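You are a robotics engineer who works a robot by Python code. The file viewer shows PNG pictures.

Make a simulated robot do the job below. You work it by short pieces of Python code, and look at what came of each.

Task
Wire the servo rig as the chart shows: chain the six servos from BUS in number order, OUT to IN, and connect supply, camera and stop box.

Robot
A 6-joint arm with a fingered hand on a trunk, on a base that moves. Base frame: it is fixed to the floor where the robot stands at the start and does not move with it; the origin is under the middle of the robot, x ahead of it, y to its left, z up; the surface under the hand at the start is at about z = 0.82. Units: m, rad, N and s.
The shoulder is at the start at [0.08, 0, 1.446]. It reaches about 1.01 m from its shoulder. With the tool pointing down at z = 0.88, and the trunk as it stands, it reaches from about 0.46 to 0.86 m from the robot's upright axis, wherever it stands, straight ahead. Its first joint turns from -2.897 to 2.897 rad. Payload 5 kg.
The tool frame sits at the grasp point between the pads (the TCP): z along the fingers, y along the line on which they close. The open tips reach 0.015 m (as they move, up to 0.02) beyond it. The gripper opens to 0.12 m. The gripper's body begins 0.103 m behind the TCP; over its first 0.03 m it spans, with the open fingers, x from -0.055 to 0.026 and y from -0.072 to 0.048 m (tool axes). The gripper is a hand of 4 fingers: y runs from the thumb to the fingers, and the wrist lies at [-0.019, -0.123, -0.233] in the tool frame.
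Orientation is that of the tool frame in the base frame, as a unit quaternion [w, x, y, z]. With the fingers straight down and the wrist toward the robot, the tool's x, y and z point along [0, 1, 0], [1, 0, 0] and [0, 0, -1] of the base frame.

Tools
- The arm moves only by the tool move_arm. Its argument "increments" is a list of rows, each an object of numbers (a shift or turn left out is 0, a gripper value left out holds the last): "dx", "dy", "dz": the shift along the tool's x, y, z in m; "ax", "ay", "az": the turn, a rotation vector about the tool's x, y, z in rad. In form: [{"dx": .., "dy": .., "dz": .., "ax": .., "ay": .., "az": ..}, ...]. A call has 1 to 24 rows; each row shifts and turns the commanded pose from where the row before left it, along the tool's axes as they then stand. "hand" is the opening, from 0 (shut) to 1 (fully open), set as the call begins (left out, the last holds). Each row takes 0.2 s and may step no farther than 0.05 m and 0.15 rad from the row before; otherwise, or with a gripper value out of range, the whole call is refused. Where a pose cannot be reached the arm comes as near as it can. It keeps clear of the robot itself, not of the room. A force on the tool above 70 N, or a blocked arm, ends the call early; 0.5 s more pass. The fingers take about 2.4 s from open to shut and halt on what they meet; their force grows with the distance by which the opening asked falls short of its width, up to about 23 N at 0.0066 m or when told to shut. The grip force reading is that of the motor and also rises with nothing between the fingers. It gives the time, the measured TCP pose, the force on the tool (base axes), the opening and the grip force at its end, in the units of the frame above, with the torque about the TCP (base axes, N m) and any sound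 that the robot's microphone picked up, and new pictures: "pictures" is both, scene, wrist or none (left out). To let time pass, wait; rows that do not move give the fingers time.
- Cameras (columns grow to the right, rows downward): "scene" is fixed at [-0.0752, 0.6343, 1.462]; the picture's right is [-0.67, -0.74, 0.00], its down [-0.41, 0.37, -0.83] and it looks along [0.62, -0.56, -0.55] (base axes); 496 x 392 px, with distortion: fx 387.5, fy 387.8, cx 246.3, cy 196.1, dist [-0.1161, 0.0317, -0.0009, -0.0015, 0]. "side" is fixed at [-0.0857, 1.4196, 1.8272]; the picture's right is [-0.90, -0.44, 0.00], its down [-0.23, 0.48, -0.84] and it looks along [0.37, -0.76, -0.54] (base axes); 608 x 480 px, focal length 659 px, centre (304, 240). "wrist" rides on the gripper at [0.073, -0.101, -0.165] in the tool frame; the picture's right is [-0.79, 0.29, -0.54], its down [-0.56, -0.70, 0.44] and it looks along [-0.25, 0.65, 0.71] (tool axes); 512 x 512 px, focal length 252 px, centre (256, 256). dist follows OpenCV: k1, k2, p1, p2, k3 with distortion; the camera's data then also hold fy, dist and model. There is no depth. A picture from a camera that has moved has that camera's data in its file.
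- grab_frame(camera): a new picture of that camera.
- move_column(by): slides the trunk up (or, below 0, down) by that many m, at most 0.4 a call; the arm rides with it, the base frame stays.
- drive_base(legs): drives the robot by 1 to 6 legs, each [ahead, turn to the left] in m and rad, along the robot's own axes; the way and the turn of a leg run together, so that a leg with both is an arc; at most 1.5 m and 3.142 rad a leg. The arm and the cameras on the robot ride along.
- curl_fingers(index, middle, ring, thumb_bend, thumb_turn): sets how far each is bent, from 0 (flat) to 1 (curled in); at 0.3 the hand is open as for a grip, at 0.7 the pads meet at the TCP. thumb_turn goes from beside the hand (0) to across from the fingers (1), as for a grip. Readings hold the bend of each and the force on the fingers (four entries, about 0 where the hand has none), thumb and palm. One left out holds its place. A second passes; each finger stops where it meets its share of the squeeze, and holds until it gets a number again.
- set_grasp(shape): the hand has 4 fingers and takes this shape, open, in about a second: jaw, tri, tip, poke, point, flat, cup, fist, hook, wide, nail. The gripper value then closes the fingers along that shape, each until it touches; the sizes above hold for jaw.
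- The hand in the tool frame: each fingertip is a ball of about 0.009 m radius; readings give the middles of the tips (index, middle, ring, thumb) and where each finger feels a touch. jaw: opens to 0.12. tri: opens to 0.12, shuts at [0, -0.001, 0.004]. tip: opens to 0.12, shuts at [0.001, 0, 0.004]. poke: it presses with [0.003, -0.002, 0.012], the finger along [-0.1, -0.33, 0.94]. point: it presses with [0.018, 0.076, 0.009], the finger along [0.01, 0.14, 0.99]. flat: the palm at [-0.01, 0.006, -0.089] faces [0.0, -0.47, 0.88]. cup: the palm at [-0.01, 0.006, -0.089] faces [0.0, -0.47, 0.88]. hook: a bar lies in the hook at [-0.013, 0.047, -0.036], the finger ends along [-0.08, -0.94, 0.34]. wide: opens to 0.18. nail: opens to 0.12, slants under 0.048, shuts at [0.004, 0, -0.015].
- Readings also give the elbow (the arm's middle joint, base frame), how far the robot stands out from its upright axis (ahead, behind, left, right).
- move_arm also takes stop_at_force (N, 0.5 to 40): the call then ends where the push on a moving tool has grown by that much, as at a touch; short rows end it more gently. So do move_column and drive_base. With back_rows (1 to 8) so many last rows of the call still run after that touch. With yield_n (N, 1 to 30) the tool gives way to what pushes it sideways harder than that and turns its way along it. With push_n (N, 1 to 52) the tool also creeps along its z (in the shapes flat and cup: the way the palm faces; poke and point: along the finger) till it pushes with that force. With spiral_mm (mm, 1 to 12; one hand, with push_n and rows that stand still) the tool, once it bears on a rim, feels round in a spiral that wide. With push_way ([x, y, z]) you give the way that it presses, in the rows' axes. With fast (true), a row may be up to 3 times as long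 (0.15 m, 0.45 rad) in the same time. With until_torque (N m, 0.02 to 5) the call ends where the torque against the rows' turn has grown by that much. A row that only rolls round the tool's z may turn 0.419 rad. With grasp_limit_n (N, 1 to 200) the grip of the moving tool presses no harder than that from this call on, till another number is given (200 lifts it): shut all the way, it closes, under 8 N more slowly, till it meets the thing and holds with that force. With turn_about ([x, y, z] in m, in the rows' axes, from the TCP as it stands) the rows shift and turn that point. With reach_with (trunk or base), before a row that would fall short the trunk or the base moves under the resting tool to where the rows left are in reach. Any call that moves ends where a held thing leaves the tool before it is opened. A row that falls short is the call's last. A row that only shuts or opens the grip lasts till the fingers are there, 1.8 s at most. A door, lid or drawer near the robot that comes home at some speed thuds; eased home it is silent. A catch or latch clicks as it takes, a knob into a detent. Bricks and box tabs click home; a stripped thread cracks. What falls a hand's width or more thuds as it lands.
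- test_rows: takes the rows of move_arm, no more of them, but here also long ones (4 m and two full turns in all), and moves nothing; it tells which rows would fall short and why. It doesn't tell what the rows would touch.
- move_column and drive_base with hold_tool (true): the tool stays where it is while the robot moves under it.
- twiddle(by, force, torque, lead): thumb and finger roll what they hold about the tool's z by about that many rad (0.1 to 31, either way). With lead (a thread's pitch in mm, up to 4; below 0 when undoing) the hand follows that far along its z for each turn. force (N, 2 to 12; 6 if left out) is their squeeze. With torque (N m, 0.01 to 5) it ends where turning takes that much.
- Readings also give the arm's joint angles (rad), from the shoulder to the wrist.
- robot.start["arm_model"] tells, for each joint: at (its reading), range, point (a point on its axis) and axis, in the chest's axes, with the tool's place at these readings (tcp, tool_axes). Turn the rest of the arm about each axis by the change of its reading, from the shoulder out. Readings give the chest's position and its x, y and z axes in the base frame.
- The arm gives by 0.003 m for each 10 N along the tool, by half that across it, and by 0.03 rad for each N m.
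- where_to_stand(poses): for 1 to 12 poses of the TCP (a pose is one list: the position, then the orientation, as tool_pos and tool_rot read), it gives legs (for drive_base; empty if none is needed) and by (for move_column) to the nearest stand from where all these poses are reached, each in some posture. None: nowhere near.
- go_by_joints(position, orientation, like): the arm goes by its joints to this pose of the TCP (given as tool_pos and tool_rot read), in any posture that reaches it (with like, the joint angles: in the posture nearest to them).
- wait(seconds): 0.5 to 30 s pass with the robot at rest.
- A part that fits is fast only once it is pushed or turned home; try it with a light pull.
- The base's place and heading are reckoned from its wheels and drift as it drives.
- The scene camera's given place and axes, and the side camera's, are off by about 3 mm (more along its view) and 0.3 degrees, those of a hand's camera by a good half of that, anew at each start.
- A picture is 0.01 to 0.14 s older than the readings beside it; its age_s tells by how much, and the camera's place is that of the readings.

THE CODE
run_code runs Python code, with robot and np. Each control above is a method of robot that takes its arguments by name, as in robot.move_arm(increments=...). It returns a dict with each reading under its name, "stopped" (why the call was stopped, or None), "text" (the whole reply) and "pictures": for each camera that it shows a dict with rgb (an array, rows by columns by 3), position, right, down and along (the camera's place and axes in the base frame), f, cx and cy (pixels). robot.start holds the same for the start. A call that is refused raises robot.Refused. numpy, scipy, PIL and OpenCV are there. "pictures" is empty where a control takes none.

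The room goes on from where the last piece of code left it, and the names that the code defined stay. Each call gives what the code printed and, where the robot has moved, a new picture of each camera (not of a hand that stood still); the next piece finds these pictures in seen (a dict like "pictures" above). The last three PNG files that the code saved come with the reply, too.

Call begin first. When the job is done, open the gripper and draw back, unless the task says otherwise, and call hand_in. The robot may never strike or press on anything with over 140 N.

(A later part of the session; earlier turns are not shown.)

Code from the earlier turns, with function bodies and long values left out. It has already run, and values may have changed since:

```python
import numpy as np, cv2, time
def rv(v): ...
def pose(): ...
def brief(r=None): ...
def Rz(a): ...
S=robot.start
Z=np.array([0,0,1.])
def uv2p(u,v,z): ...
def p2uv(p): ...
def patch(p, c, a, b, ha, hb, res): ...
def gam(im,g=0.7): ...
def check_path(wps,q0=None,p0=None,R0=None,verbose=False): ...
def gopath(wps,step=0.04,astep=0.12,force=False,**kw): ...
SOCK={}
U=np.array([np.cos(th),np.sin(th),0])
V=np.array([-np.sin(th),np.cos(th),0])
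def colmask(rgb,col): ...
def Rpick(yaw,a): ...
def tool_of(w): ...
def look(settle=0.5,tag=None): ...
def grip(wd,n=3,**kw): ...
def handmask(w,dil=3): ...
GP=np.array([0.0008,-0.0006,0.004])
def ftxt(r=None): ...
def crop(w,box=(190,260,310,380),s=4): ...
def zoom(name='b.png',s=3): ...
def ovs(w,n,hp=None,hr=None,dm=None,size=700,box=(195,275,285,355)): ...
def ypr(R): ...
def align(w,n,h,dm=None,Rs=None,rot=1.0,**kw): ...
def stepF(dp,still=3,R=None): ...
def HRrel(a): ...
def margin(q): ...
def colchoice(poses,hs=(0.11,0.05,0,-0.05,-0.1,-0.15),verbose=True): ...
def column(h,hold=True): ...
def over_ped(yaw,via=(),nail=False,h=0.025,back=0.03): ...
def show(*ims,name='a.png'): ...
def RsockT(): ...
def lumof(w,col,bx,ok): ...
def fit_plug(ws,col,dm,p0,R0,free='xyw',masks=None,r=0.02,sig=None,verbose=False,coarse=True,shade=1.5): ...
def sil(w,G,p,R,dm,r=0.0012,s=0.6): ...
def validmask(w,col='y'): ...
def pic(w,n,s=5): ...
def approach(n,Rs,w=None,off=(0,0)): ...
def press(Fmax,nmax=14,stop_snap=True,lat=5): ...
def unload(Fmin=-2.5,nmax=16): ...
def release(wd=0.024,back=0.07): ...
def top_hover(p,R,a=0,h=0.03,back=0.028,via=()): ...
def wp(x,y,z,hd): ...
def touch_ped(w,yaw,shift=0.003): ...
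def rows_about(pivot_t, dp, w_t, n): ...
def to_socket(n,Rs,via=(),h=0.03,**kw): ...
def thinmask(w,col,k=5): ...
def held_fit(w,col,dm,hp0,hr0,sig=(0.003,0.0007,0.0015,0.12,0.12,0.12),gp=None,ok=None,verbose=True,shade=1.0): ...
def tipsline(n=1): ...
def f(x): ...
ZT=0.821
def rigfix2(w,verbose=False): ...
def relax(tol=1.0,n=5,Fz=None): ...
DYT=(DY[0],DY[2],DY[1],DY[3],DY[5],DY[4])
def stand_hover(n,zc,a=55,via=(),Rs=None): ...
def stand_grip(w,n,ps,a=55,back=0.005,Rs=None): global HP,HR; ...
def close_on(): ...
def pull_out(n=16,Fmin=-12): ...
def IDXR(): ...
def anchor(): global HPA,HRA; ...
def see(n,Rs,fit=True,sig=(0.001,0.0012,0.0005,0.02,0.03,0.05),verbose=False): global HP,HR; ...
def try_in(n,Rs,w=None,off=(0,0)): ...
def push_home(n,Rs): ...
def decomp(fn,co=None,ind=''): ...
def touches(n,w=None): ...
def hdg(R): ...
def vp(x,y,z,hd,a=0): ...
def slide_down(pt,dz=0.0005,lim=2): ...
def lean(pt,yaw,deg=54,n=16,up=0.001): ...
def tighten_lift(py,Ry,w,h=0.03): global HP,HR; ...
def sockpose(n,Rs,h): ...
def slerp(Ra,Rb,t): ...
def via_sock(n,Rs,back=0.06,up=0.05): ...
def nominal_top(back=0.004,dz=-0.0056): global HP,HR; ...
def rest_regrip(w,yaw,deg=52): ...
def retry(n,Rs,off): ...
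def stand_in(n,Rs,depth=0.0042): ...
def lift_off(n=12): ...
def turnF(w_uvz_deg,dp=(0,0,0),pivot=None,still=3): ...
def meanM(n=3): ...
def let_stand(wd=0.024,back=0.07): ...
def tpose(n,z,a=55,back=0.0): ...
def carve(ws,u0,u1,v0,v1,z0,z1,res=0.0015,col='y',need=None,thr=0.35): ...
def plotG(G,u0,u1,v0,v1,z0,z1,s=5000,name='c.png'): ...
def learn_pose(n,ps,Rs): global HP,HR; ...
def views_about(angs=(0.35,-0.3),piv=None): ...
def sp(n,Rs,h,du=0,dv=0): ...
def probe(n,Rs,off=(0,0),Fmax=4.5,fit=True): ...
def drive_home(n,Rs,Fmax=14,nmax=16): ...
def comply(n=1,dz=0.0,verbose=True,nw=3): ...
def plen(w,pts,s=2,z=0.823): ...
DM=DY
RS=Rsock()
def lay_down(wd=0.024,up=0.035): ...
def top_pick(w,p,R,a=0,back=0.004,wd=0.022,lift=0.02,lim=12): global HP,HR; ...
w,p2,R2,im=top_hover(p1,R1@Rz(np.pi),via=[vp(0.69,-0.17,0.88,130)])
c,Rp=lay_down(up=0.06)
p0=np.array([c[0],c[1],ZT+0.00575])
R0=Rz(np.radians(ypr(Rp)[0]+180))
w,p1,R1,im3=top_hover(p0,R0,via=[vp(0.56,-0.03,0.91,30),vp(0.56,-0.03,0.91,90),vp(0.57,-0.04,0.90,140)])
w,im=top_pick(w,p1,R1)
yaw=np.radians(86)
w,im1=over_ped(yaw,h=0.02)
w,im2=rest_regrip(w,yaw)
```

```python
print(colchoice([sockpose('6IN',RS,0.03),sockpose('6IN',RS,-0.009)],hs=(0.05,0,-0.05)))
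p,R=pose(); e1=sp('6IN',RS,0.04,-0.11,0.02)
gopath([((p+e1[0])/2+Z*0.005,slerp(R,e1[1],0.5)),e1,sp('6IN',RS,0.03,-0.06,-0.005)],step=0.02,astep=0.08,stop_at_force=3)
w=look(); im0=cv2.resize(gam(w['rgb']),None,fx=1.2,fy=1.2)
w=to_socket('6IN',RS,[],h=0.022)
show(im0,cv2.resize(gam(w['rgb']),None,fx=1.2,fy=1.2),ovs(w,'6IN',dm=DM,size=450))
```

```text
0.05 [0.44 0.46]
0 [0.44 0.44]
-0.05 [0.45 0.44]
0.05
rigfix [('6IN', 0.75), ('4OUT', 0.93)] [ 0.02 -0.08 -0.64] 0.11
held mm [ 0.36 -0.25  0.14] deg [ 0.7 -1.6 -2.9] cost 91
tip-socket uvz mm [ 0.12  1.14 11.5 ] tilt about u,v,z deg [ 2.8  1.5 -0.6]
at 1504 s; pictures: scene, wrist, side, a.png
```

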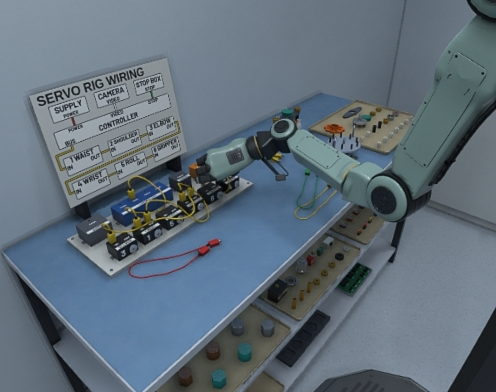

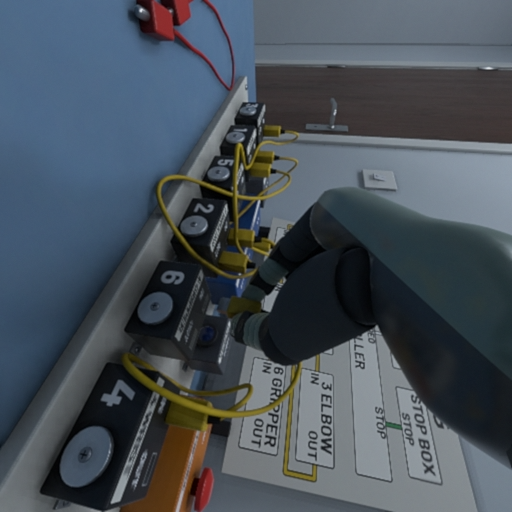

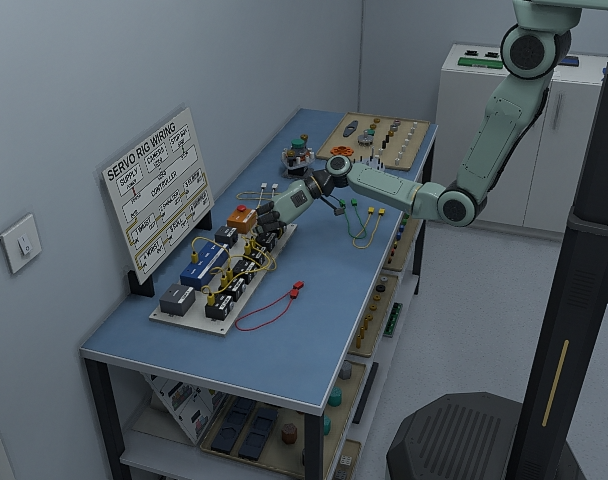

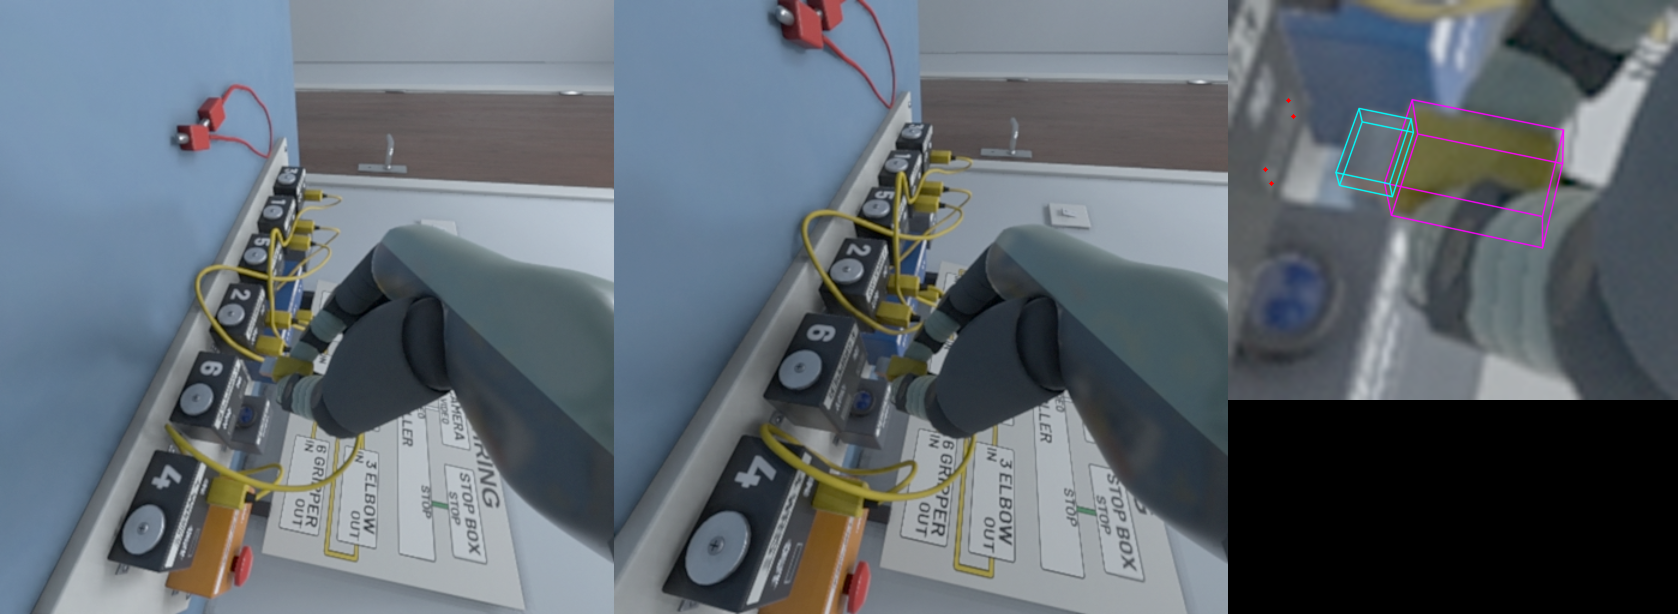

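```python
align(w,'6IN',0.005,Rs=RS,step=0.004,stop_at_force=3); w,t,e=see('6IN',RS,verbose=True)
w,t,F,im=probe('6IN',RS,(0,0)); ftxt(); print(*[x_.round(3) for x_ in meanM()]); show(im)
```

```text
rigfix [('4OUT', 0.92)] [-0.22 -0.26 -1.09] 0.01
held mm [ 0.29 -0.28  0.15] deg [ 0.5 -1.  -1.7] cost 79
tip-socket uvz mm [ 0.68 -0.93  5.26] tilt about u,v,z deg [-0.8 -0.6 -0.1]
tip-socket uvz mm [ 0.72 -0.97  5.21] tilt about u,v,z deg [-0.8 -0.6 -0.1]
no rigfix
tip-socket uvz mm [-0.74  1.25  3.14] tilt about u,v,z deg [-0.9 -0.5 -0.1]
tip-socket uvz mm [-0.53 -0.58  2.24] tilt about u,v,z deg [-0.9 -0.6 -0.1]
tip-socket uvz mm [-0.14 -0.61  3.07] tilt about u,v,z deg [-0.9 -0.5 -0.2]
2.1:0.2(-0.3,-0.1) 1.1:0.0(-0.1,0.2) 0.1:-0.4(-0.2,0.5) -0.9:-0.1(0.5,0.2) -1.9:1.3(0.1,-0.2) -2.9:1.6(-0.3,-0.4) -3.9:2.4(0.0,0.1) -4.9:3.6(-0.3,0.2) -5.9:4.3(0.4,0.3) -6.9:6.5(-0.4,0.6)
no rigfix
tip-socket uvz mm [ 0.35  0.28 -1.59] tilt about u,v,z deg [-2.4 -1.8 -0.5]
t 1518.8 pos [0.6948, 0.095, 0.8895] F [-0.46, 0.34, 7.08] M [-0.01, 0.01, 0.01] w 0.0093 gf 14.4 ff [12.1, 0.0, 0.1, 0.0, 11.7, 0.0] tips [0.0021, 0.0136, 0.0053] [0.0003, -0.0139, 0.0025] touch [[0.0013, 0.0083, 0.0049], None, None, [0.0004, -0.0071, 0.0028]] stop None []
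[-0.223  0.682  6.2  ] [-0.011  0.007 -0.007]
at 1520 s; pictures: scene, wrist, side, a.png
```

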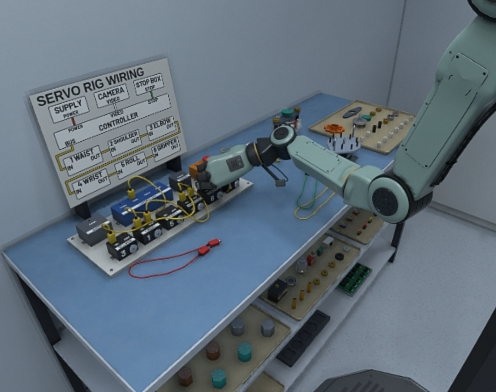

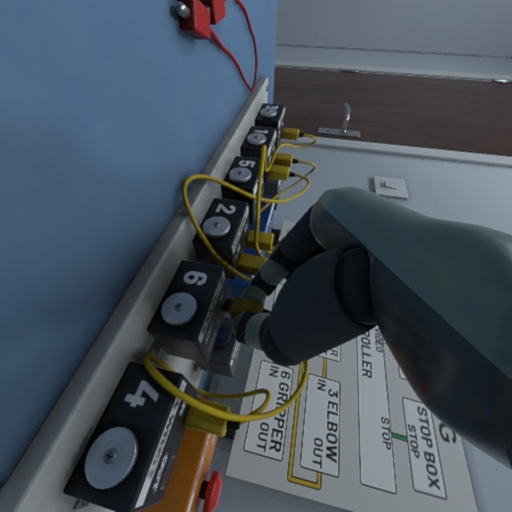

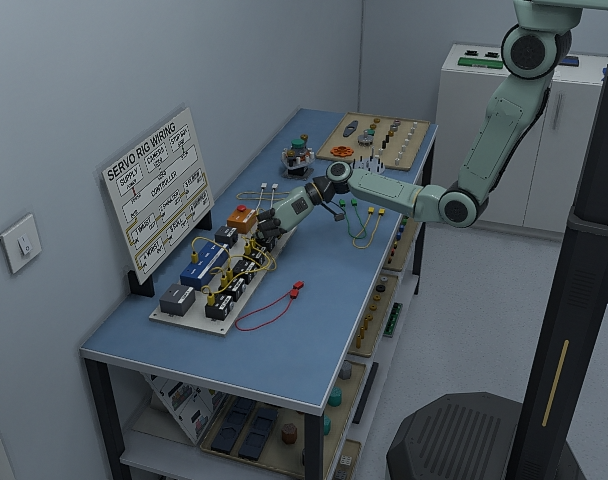

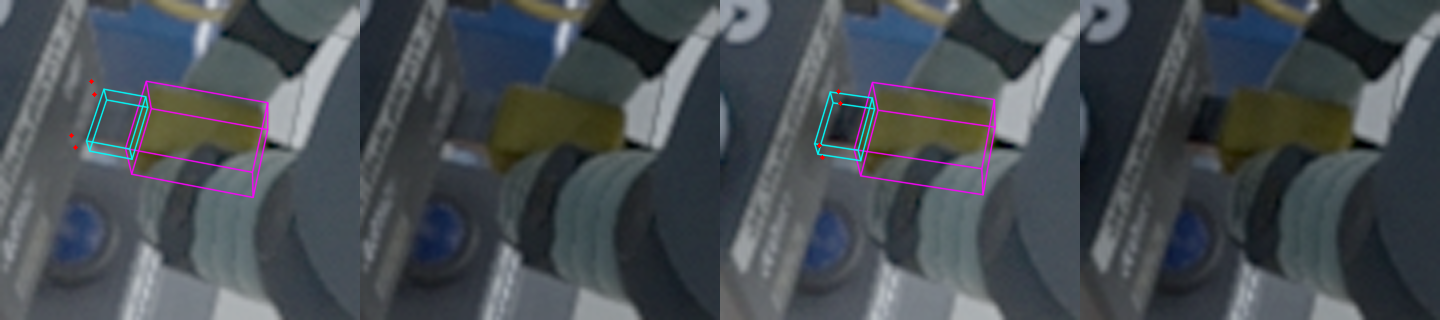

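```python
def stand_push(n,Rs,Fgoal=8.6,nmax=4):
    for i in range(nmax):
        F,sn=comply(1,-0.0008)
        if sn: print('SNAPPED'); break
        if F[2]>Fgoal: break
    w,t,e=see(n,Rs); im=pic(w,n,4)
    F=unload(Fmin=-0.7); w,t,e=see(n,Rs); F=relax(tol=0.7,n=4,Fz=2)
    return np.hstack([im,pic(w,n,4)])
im=stand_push('6IN',RS,nmax=3); show(im)
```

```text
F [0.1 0.5 6.5] M [0.031 0.033 0.008] turn [0.4 0.5 0. ] -> [-0.   0.8  8.5] []
F [-0.2  1.1  8.2] M [-0.012  0.004  0.032] turn [-0.   0.   1.7] -> [0.  0.8 6.8] []
F [0.4 1.  6.5] M [ 0.003  0.033 -0.017] turn [ 0.   0.6 -0.4] -> [0.5 0.7 6.4] []
no rigfix
tip-socket uvz mm [ 1.57  0.06 -4.26] tilt about u,v,z deg [-1.  -1.   0.4]
pull 5.3/88.4 3.4/88.6 1.8/88.9 1.7/88.9 -1.5/89.4 F [ 0.4  0.1 -1.5]
no rigfix
tip-socket uvz mm [ 1.77 -0.01 -3.37] tilt about u,v,z deg [0.3 0.3 0.9]
relaxed [0.3 0.7 1.1]
at 1539 s; pictures: scene, wrist, side, a.png
```

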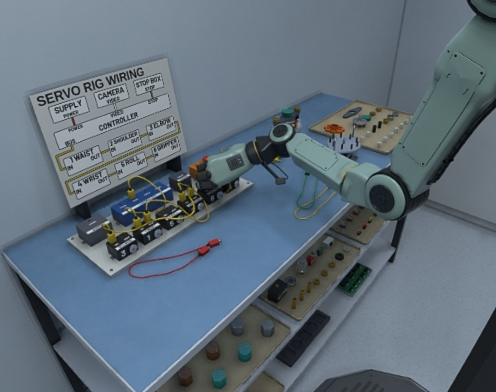

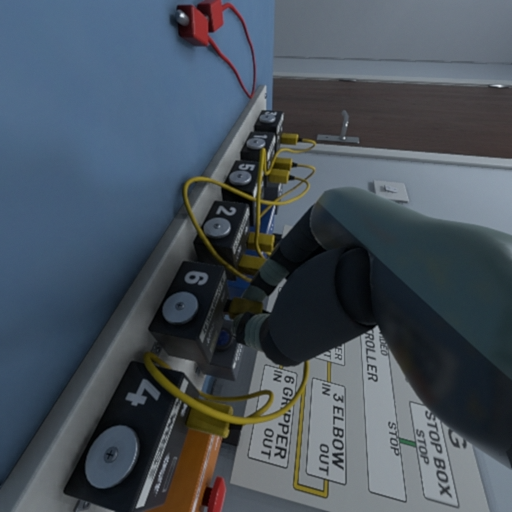

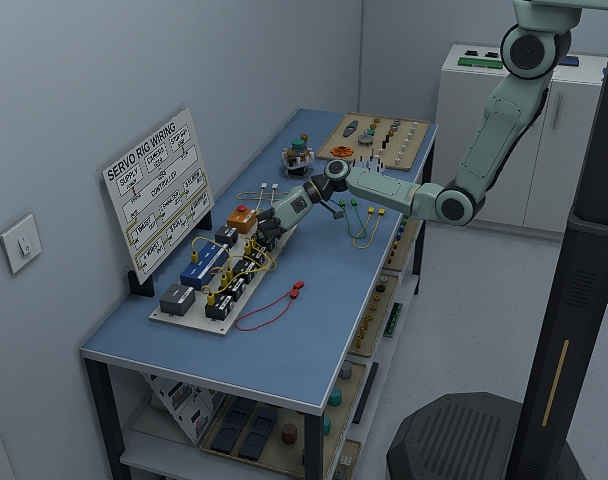

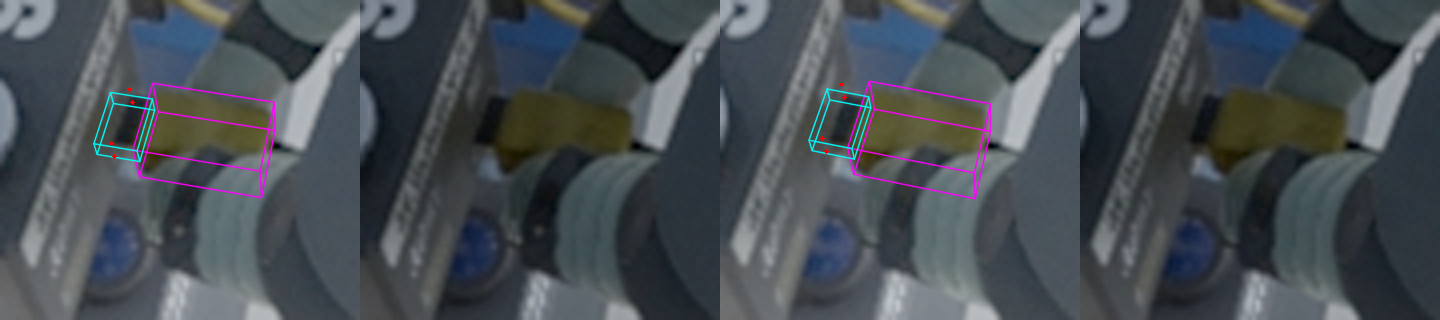

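```python
F,sn=press(7.4,nmax=8); F=unload(Fmin=2.5); F=relax(tol=0.7,n=3)
let_stand()
w=look(); show(cv2.resize(gam(w['rgb']),None,fx=1.6,fy=1.6)); zoom()
```

```text
press 2.4/88.8 4.2/88.4 6.3/87.8 7.7/87.3 F [0.3 0.9 7.7]
pull 6.7/87.5 4.9/87.7 3.8/88.2 3.5/88.3 1.6/89.8 F [ 0.4 -0.6  1.6]
relaxed [-0.2 -0.5  0.6]
at 1554 s; pictures: scene, wrist, side, a.png, b.png
```

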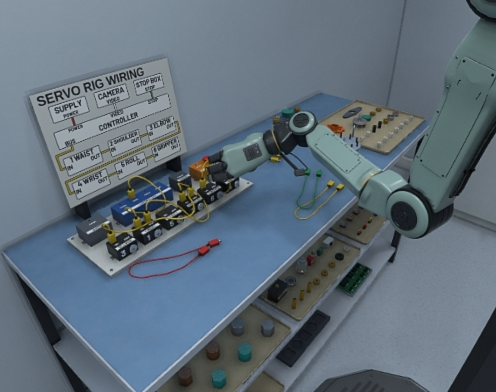

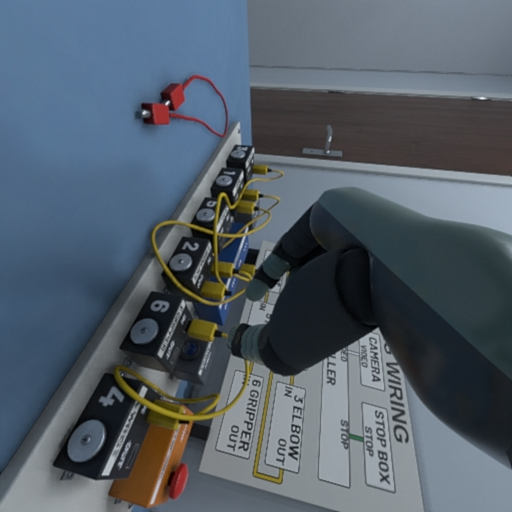

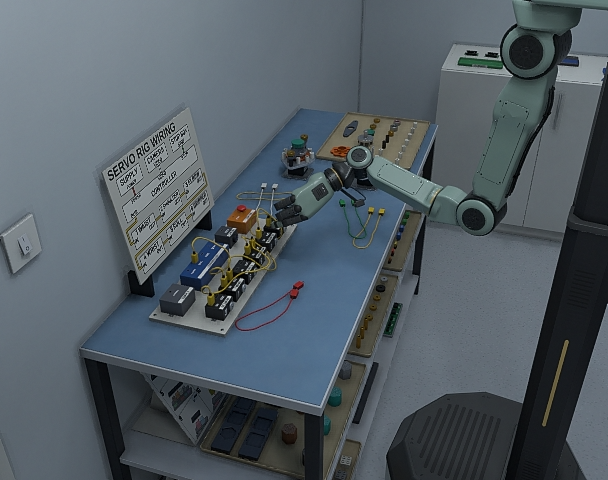

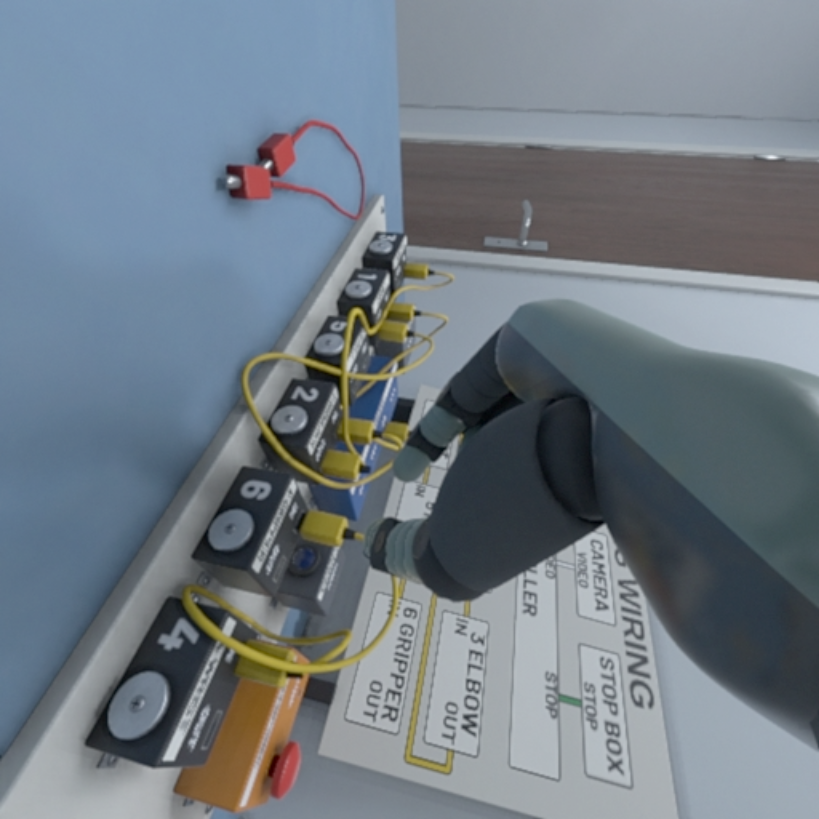

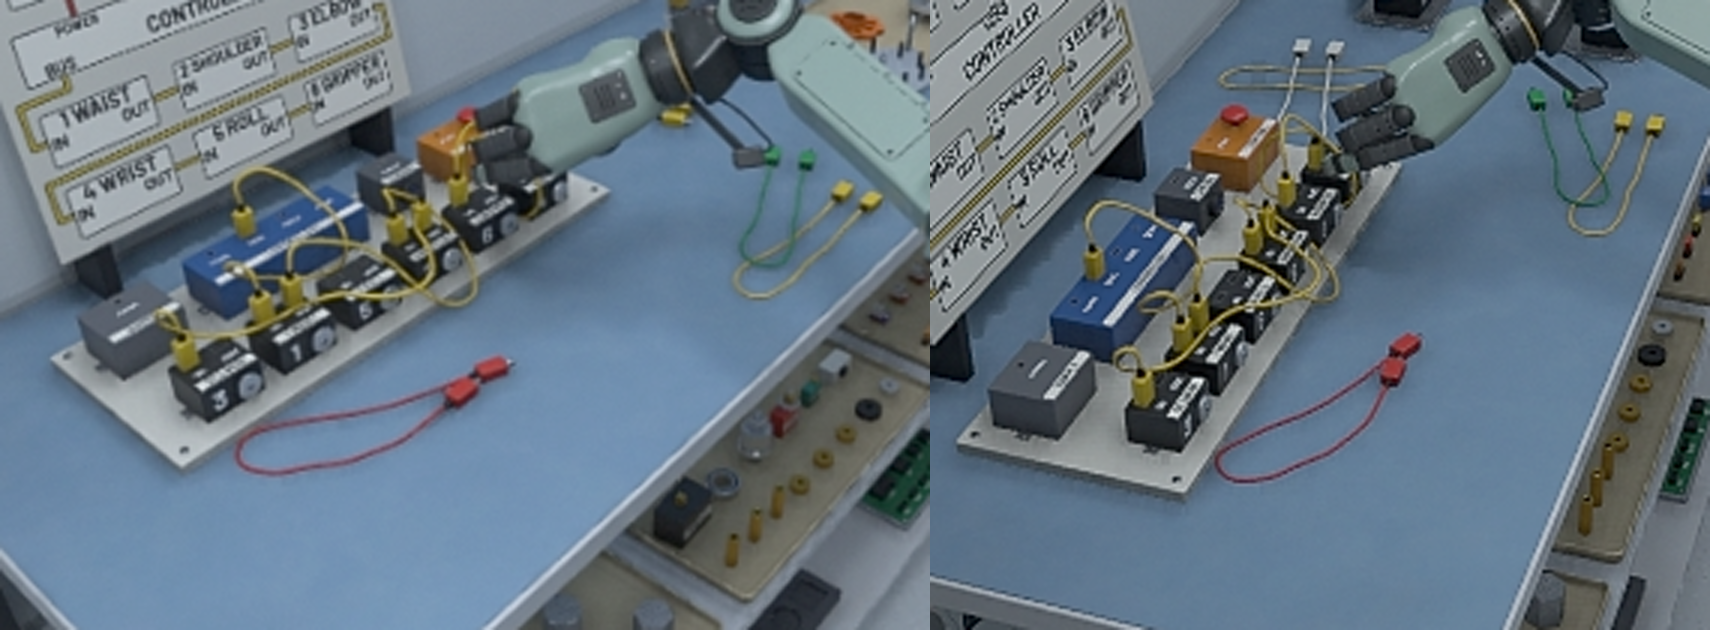

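```python
DM=DYT; RS=RsockT(); GLIM=12
p,R=pose(); gopath([(p+Z*0.06-U*0.02,R)]); column(0.03)
def vpose(v_,yaw_,a=55,du=0.0,h=0.10):
    Rt=Rz(yaw_)@RsockT()@HRrel(np.radians(a)).T; return (uv2p(0.7051+du,v_,0.8644+h)-Rt@GP,Rt)
ws=[]
for args in [(0.12,0.9,60,-0.06,0.10),(0.20,0.5,60,-0.04,0.10),(0.27,0.9,55,-0.06,0.09),(0.30,0.1,60,-0.01,0.10),(0.24,-0.25,70,0.01,0.11)]:
    gopath([vpose(*args)]); w_=look(); w_,k=rigfix2(w_); ws.append(w_)
def carve(ws,u0,u1,v0,v1,z0,z1,res=0.0015,col='y',need=3,thr=0.35):
    us=np.arange(u0,u1,res); vs=np.arange(v0,v1,res); zs=np.arange(z0,z1,res)
    G=np.stack(np.meshgrid(us,vs,zs,indexing='ij'),-1).reshape(-1,3); X=G[:,:1]*U+G[:,1:2]*V+G[:,2:]*Z
    cnt=np.zeros(len(X),int)
    for w_ in ws:
        m=cv2.dilate((colmask(w_['rgb'],col)>thr).astype(np.uint8),np.ones((3,3),np.uint8))>0
        unk=handmask(w_)>0
        d=X-w_['position']; zc=d@w_['along']; px=np.round(w_['cx']+w_['f']*(d@w_['right'])/zc).astype(int); py=np.round(w_['cy']+w_['f']*(d@w_['down'])/zc).astype(int)
        ins=(px>=0)&(px<512)&(py>=0)&(py<512)&(zc>0.02); px=np.clip(px,0,511); py=np.clip(py,0,511)
        y=m[py,px]&ins; ok=y|~ins|unk[py,px]
        X=X[ok]; G=G[ok]; cnt=(cnt+y)[ok]
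    return G[cnt>=need]
bx=(0.63,0.80,0.06,0.33,0.86,0.95)
G=carve(ws,*bx,need=3); print(len(G)); plotG(G,*bx,s=4000)
show(*[cv2.resize(gam(w_['rgb']),None,fx=0.9,fy=0.9) for w_ in ws[1:]])
```

```text
45762
at 1567 s; pictures: scene, wrist, side, c.png, a.png
```

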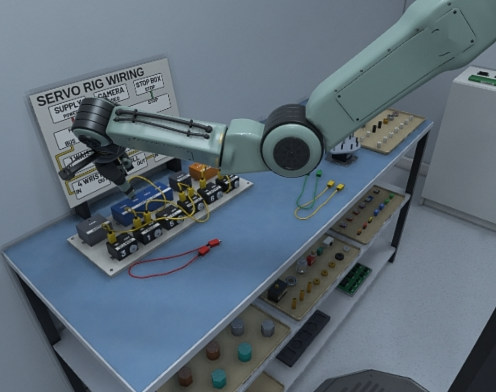

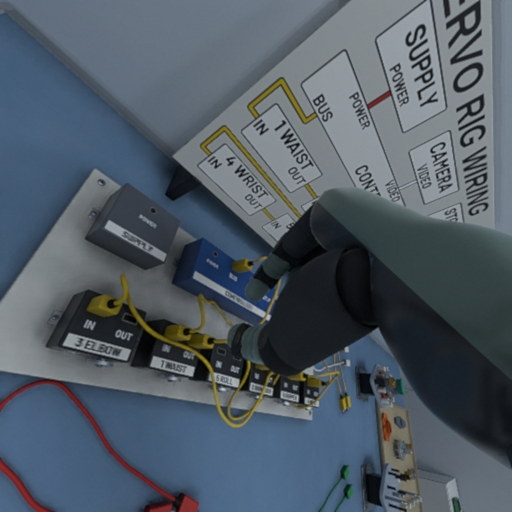

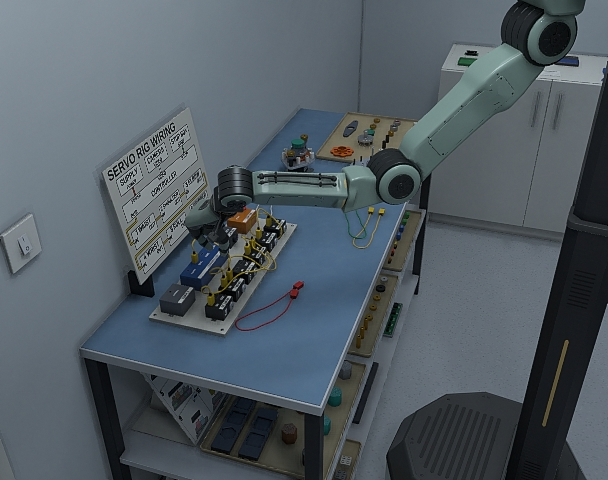

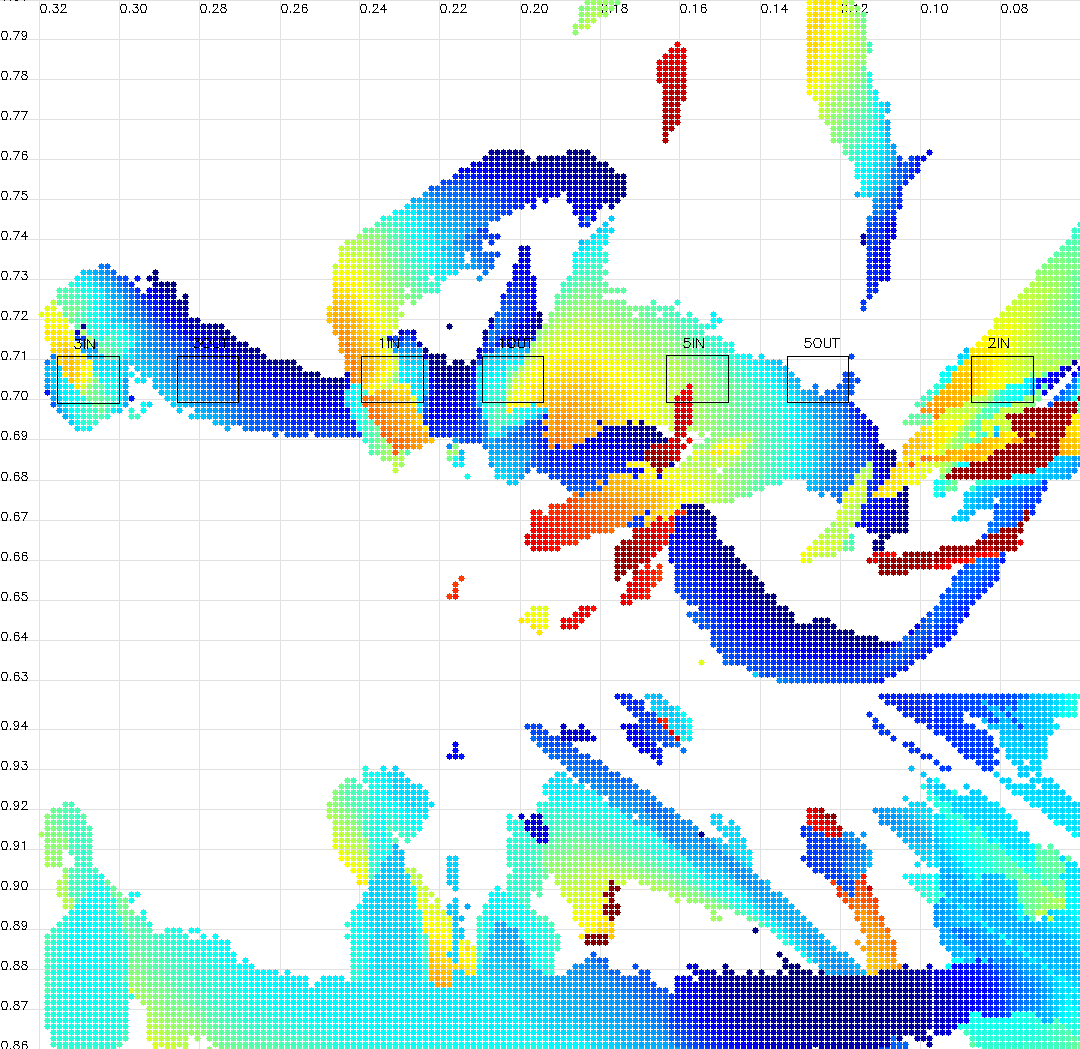

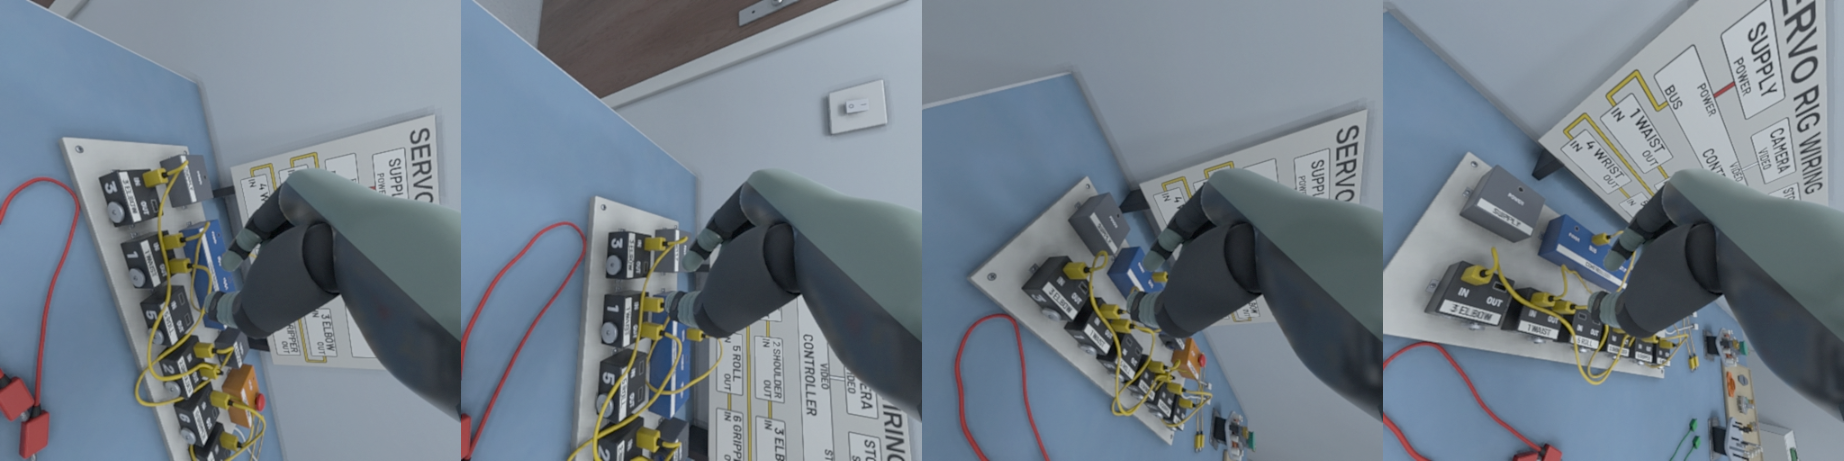

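```python
def tp(n,z,du=0,dv=0,a=55,back=0.0):
    p,R=tpose(n,z,a,back); return (p+U*du+V*dv,R)
gopath([tp('3OUT',0.06,-0.035,-0.004)]); grip(0.002,6)
w=look(); w,k=rigfix2(w); im0=crop(w,(130,200,330,400),3)
gopath([tp('3OUT',0.016,-0.035,-0.004)],step=0.005,stop_at_force=2.5)
gopath([tp('3OUT',0.016,0.016,-0.006)],step=0.004,stop_at_force=2.5); ftxt()
w=look(); im1=crop(w,(130,200,330,400),3)
gopath([tp('3OUT',0.017,-0.02,-0.004),tp('3OUT',0.05,-0.02,-0.01)],step=0.005,stop_at_force=2.5)
w=look(); im2=crop(w,(130,200,330,400),3); show(im0,im1,im2)
```

```text
PATH REFUSED 0.008657506214822917 0.23662522063288927 1.0402004975481935 [-0.7868  0.9409  0.      0.2081 -0.9554 -1.0883  0.8857]
   [-0.79  0.94  0.    0.21 -0.96 -1.09  0.89] 0.0087
Traceback (most recent call last):
  File "code177", line 6, in <module>
    gopath([tp('3OUT',0.016,0.016,-0.006)],step=0.004,stop_at_force=2.5); ftxt()
    ~~~~~~^^^^^^^^^^^^^^^^^^^^^^^^^^^^^^^^^^^^^^^^^^^^^^^^^^^^^^^^^^^^^^
RuntimeError: path
at 1575 s; pictures: scene, wrist, side
```

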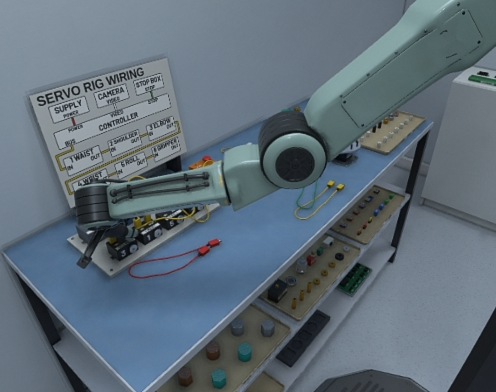

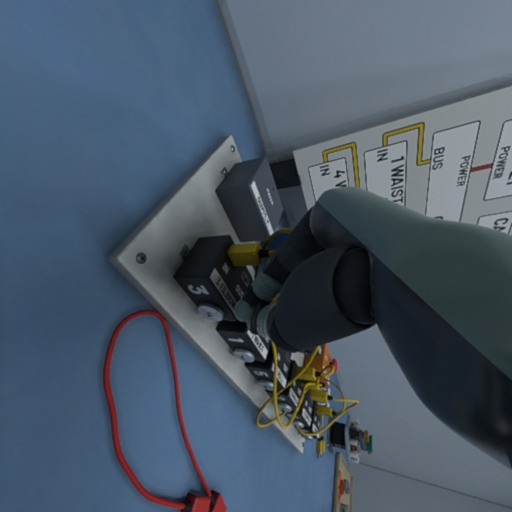

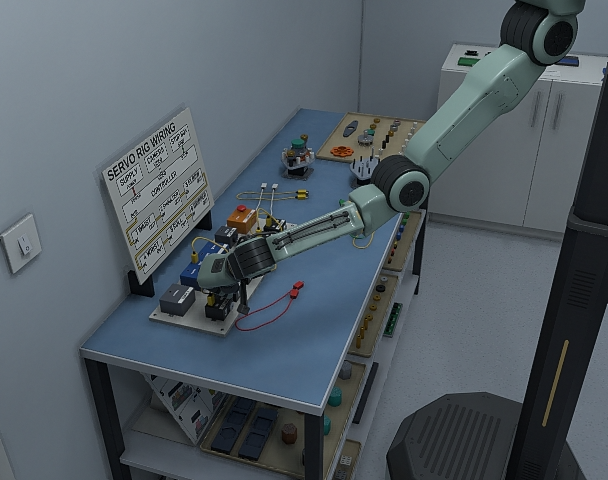

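```python
h=colchoice([tp('3OUT',0.016,0.016),tp('3OUT',0.016),tp('3OUT',0.08,-0.04),tp('6IN',0.022),tp('6IN',0.022,back=0.1),tp('5IN',0.13,-0.04)],hs=(0,-0.03,-0.06,-0.09,-0.12))
gopath([tp('3OUT',0.03,-0.04,-0.004)],step=0.01); column(-0.06)
gopath([tp('3OUT',0.016,-0.035,-0.004)],step=0.005,stop_at_force=2.5)
gopath([tp('3OUT',0.016,0.016,-0.006)],step=0.004,stop_at_force=2.5); ftxt()
w=look(); im1=crop(w,(130,200,330,400),3)
gopath([tp('3OUT',0.017,-0.02,-0.004),tp('3OUT',0.05,-0.02,-0.03)],step=0.005,stop_at_force=2.5)
w=look(); im2=crop(w,(130,200,330,400),3); show(im0,im1,im2)
```

```text
0 [-0.15  0.2   0.5   0.63  0.59  0.42]
-0.03 [0.24 0.37 0.44 0.64 0.53 0.37]
-0.06 [0.39 0.5  0.39 0.65 0.47 0.32]
-0.09 [0.5  0.54 0.34 0.61 0.41 0.27]
-0.12 [0.52 0.48 0.29 0.55 0.36 0.22]
STOPPED stopped in row 8: the force on the tool changed by as much as was asked; the commanded pose now lies on the row's line, as far along as the tool got
Traceback (most recent call last):
  File "code178", line 4, in <module>
    gopath([tp('3OUT',0.016,0.016,-0.006)],step=0.004,stop_at_force=2.5); ftxt()
    ~~~~~~^^^^^^^^^^^^^^^^^^^^^^^^^^^^^^^^^^^^^^^^^^^^^^^^^^^^^^^^^^^^^^
RuntimeError: stopped
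at 1585 s; pictures: scene, wrist, side
```

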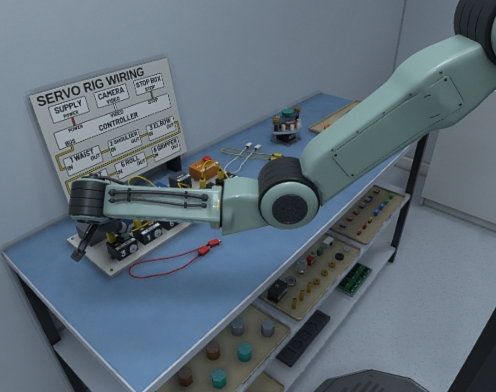

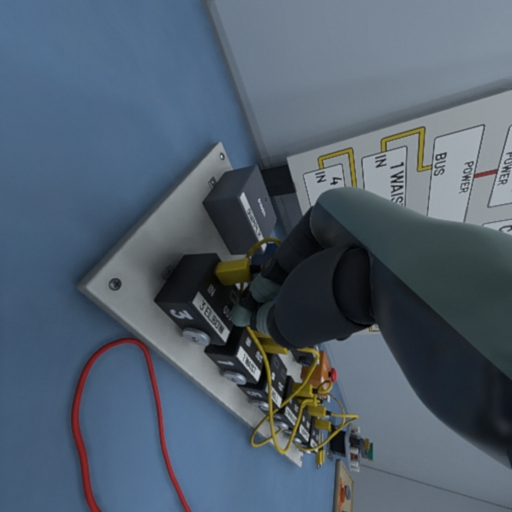

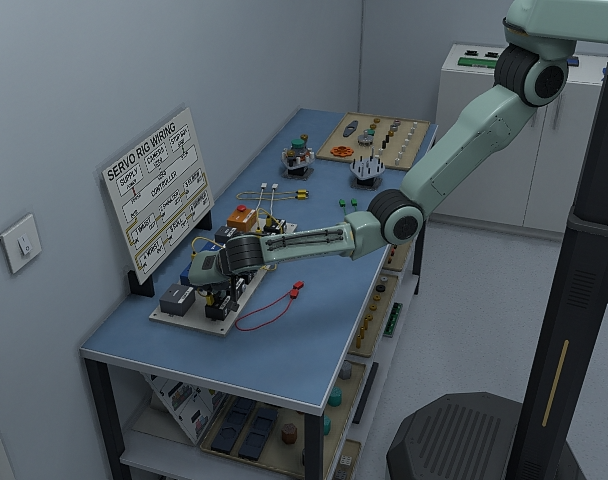

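```python
ftxt(); F=stepF([0,0,0]); print(F); ftxt(); w=look(); w,k=rigfix2(w,True); print(touches('3OUT',w)); p,R=tool_of(w); print((p2uv(p+R@GP-SOCK['3OUT'])*1000).round(1))
show(crop(w,(190,230,320,380),5))
```

```text
t 1584.5 pos [0.6525, 0.364, 0.8854] F [-1.4, -0.2, 0.3] M [0.06, -0.07, 0.0] w 0.0 gf 13.7 ff [0.1, 0.0, 0.0, 0.0, 0.0, 0.0] tips [0.0069, -0.0065, 0.0006] [-0.0067, 0.0006, 0.0011] touch None stop stopped in row 8: the force on the tool changed by as much as was asked; the commanded pose now lies on the row's line, as far along as the tool got []
[-0.6642 -0.4469  1.76  ]
t 1587.7 pos [0.6523, 0.3641, 0.8854] F [-0.6, -0.53, 1.76] M [0.05, -0.03, 0.03] w 0.0 gf 14.2 ff [0.0, 0.1, 0.0, 0.0, 0.0, 0.1] tips [0.0069, -0.0065, 0.0006] [-0.0067, 0.0006, 0.0011] touch None stop None []
rigfix [('supP', 0.94)] [0.36 1.22 0.06] 0.02
Traceback (most recent call last):
  File "code179", line 1, in <module>
    ftxt(); F=stepF([0,0,0]); print(F); ftxt(); w=look(); w,k=rigfix2(w,True); print(touches('3OUT',w)); p,R=tool_of(w); print((p2uv(p+R@GP-SOCK['3OUT'])*1000).round(1))
                                                                                     ~~~~~~~^^^^^^^^^^
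  File "code94", line 4, in touches
    return [ (p2uv(p+R@np.array(t_)-SOCK[n])*1000).round(1).tolist() for t_ in S['touch'] if isinstance(t_,(list,tuple))]
                                                                               ~^^^^^^^^^
KeyError: 'touch'
at 1589 s; pictures: scene, wrist, side
```

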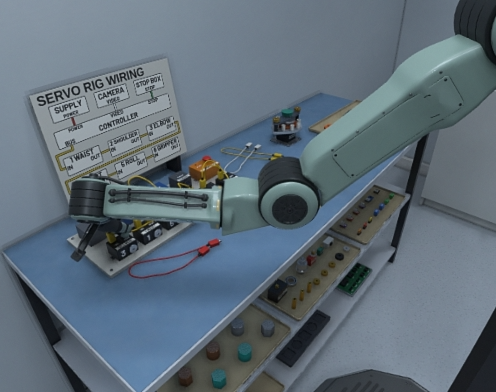

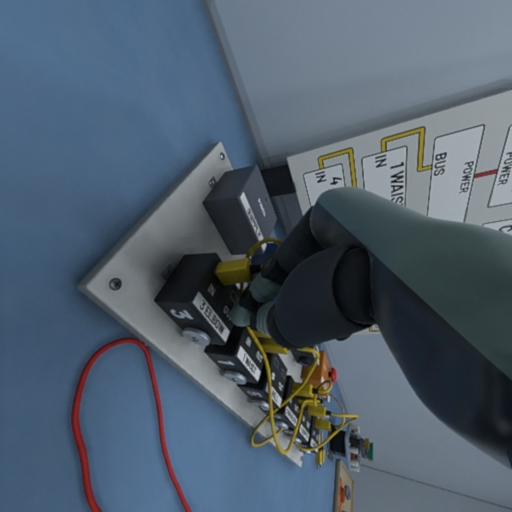

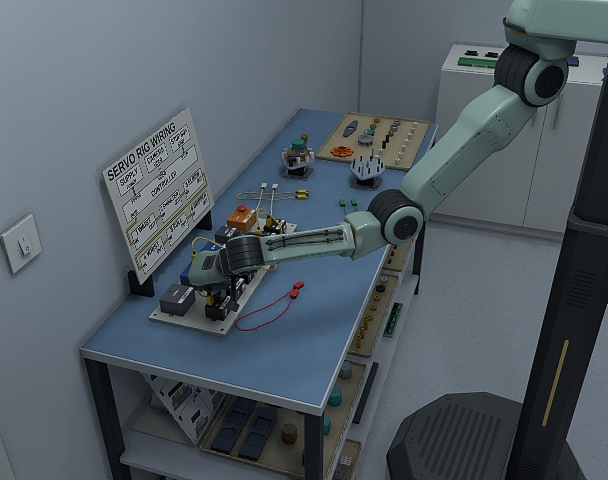

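```python
gopath([tp('3OUT',0.02,-0.035,-0.006)],step=0.004); grip(0.02,5); grip(0.009,4); ftxt()
gopath([tp('3OUT',0.016,-0.035,-0.008)],step=0.005,stop_at_force=2.5)
gopath([tp('3OUT',0.016,0.012,-0.008)],step=0.004,stop_at_force=2.5); ftxt()
w=look(); im1=crop(w,(130,200,330,400),3)
gopath([tp('3OUT',0.017,-0.02,-0.006),tp('3OUT',0.05,-0.02,-0.03)],step=0.005,stop_at_force=2.5)
w=look(); im2=crop(w,(130,200,330,400),3); show(im0,im1,im2)
```

```text
t 1597.2 pos [0.6286, 0.3574, 0.8854] F [0.0, -0.15, 0.42] M [-0.01, -0.04, 0.0] w 0.0073 gf 0.1 ff [0.0, 0.0, 0.0, 0.0, 0.0, 0.1] tips [0.0015, 0.0135, 0.0049] [-0.0002, -0.0142, 0.0038] touch None stop None []
t 1600.5 pos [0.6762, 0.3629, 0.8826] F [0.2, 0.6, 0.3] M [0.02, 0.0, -0.02] w 0.0085 gf 0.0 ff [0.0, 0.0, 0.0, 0.1, 0.0, 0.0] tips [0.0015, 0.0135, 0.0049] [-0.0002, -0.0142, 0.0038] touch None stop None []
at 1605 s; pictures: scene, wrist, side, a.png
```

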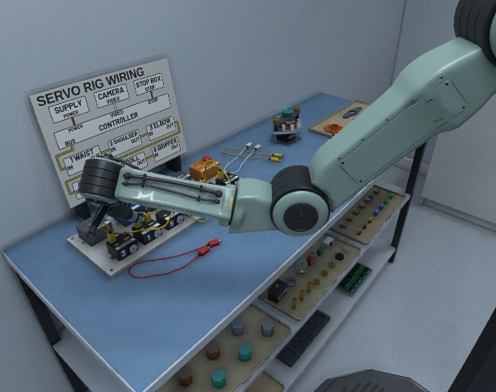

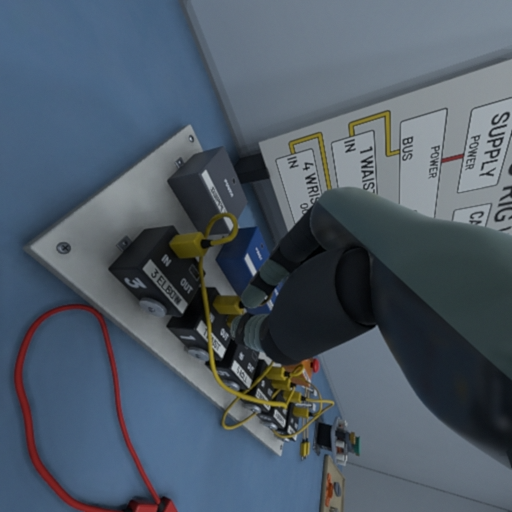

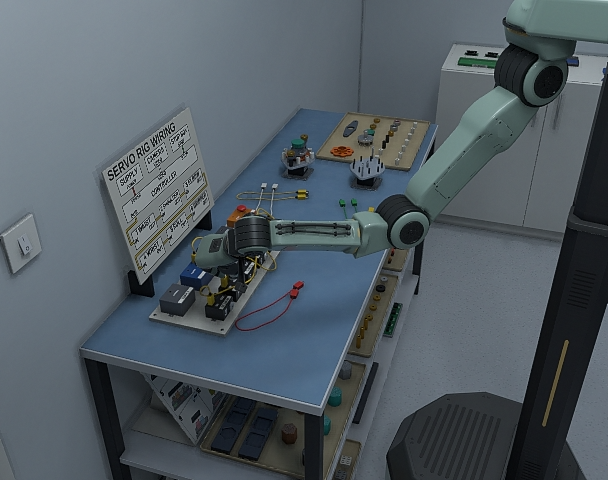

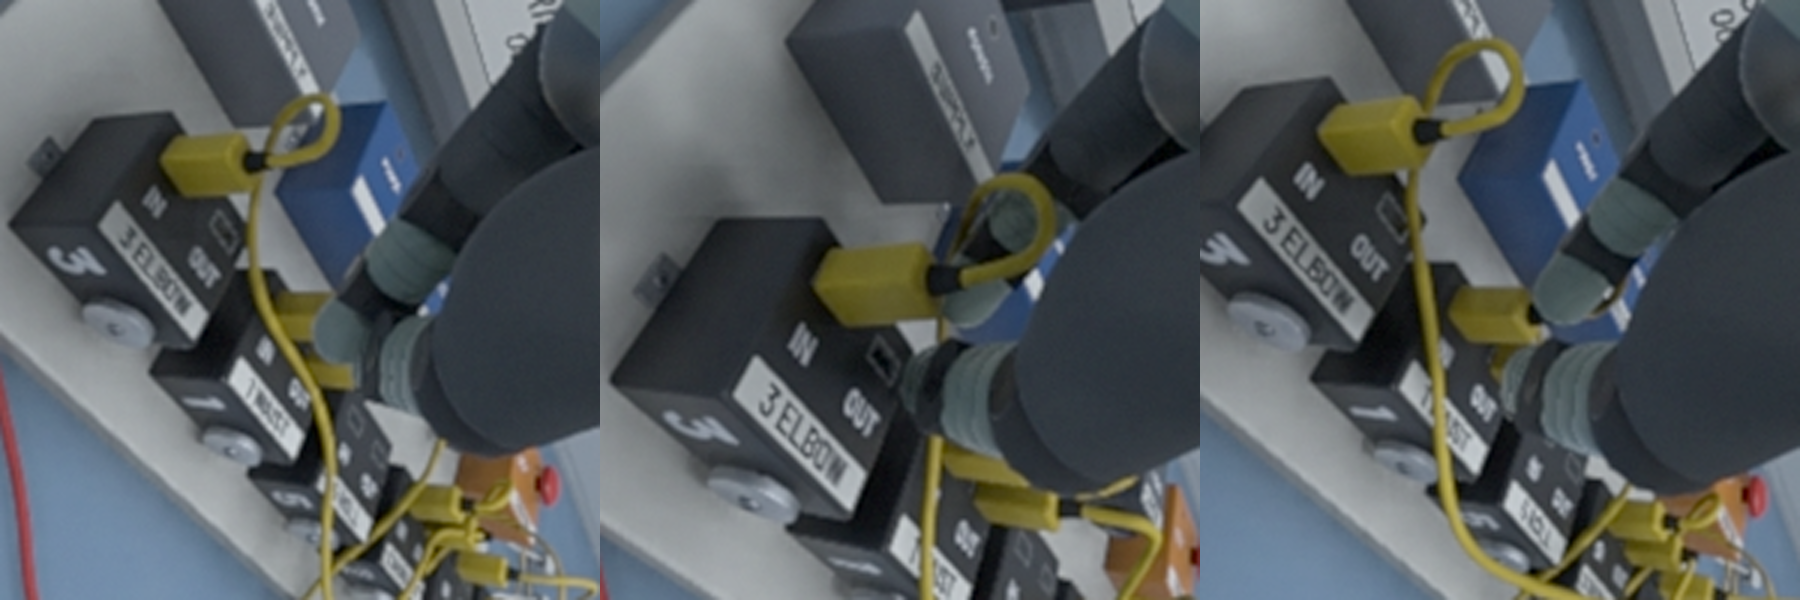

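```python
CAMT=np.array([0.073,-0.101,-0.165])
def topview(X,hd=96,h=0.26,tilt=22,lean=0):
    R=Rpick(np.radians(hd),np.radians(lean))@rv([np.radians(tilt),0,0]); return (np.array(X)+Z*h-R@CAMT,R)
X=uv2p(0.7051,0.26,0.8644); pe,Re=topview(X); print(pe,(Re@np.array([0,0.41,1.02])).round(2),check_path([(pe,Re)]))
p,R=pose(); gopath([(p+Z*0.04,R),(pe,Re)])
w=look(); w,k=rigfix2(w,True)
def toppatch(w,u,v,z,hu=0.06,hv=0.11,res=0.0002):
    im=gam(patch(w,uv2p(u,v,z),U,V,hu,hv,res)).copy(); return im
im=toppatch(w,0.7051,0.24,0.875); print(im.shape); show(im)
```

```text
[0.7043 0.2808 0.9336] [-0.  -0.  -1.1] (2.800578371851166e-08, np.float64(0.14986608760661757), np.float64(1.079523629322173), array([-0.407 ,  0.7922,  0.    ,  1.0871, -0.0771, -1.6287,  0.2881]))
rigfix [('3OUT', 0.9), ('supP', 0.99), ('cP', 0.98)] [0.89 0.13 0.92] 0.2
(601, 1101, 3)
at 1608 s; pictures: scene, wrist, side, a.png
```

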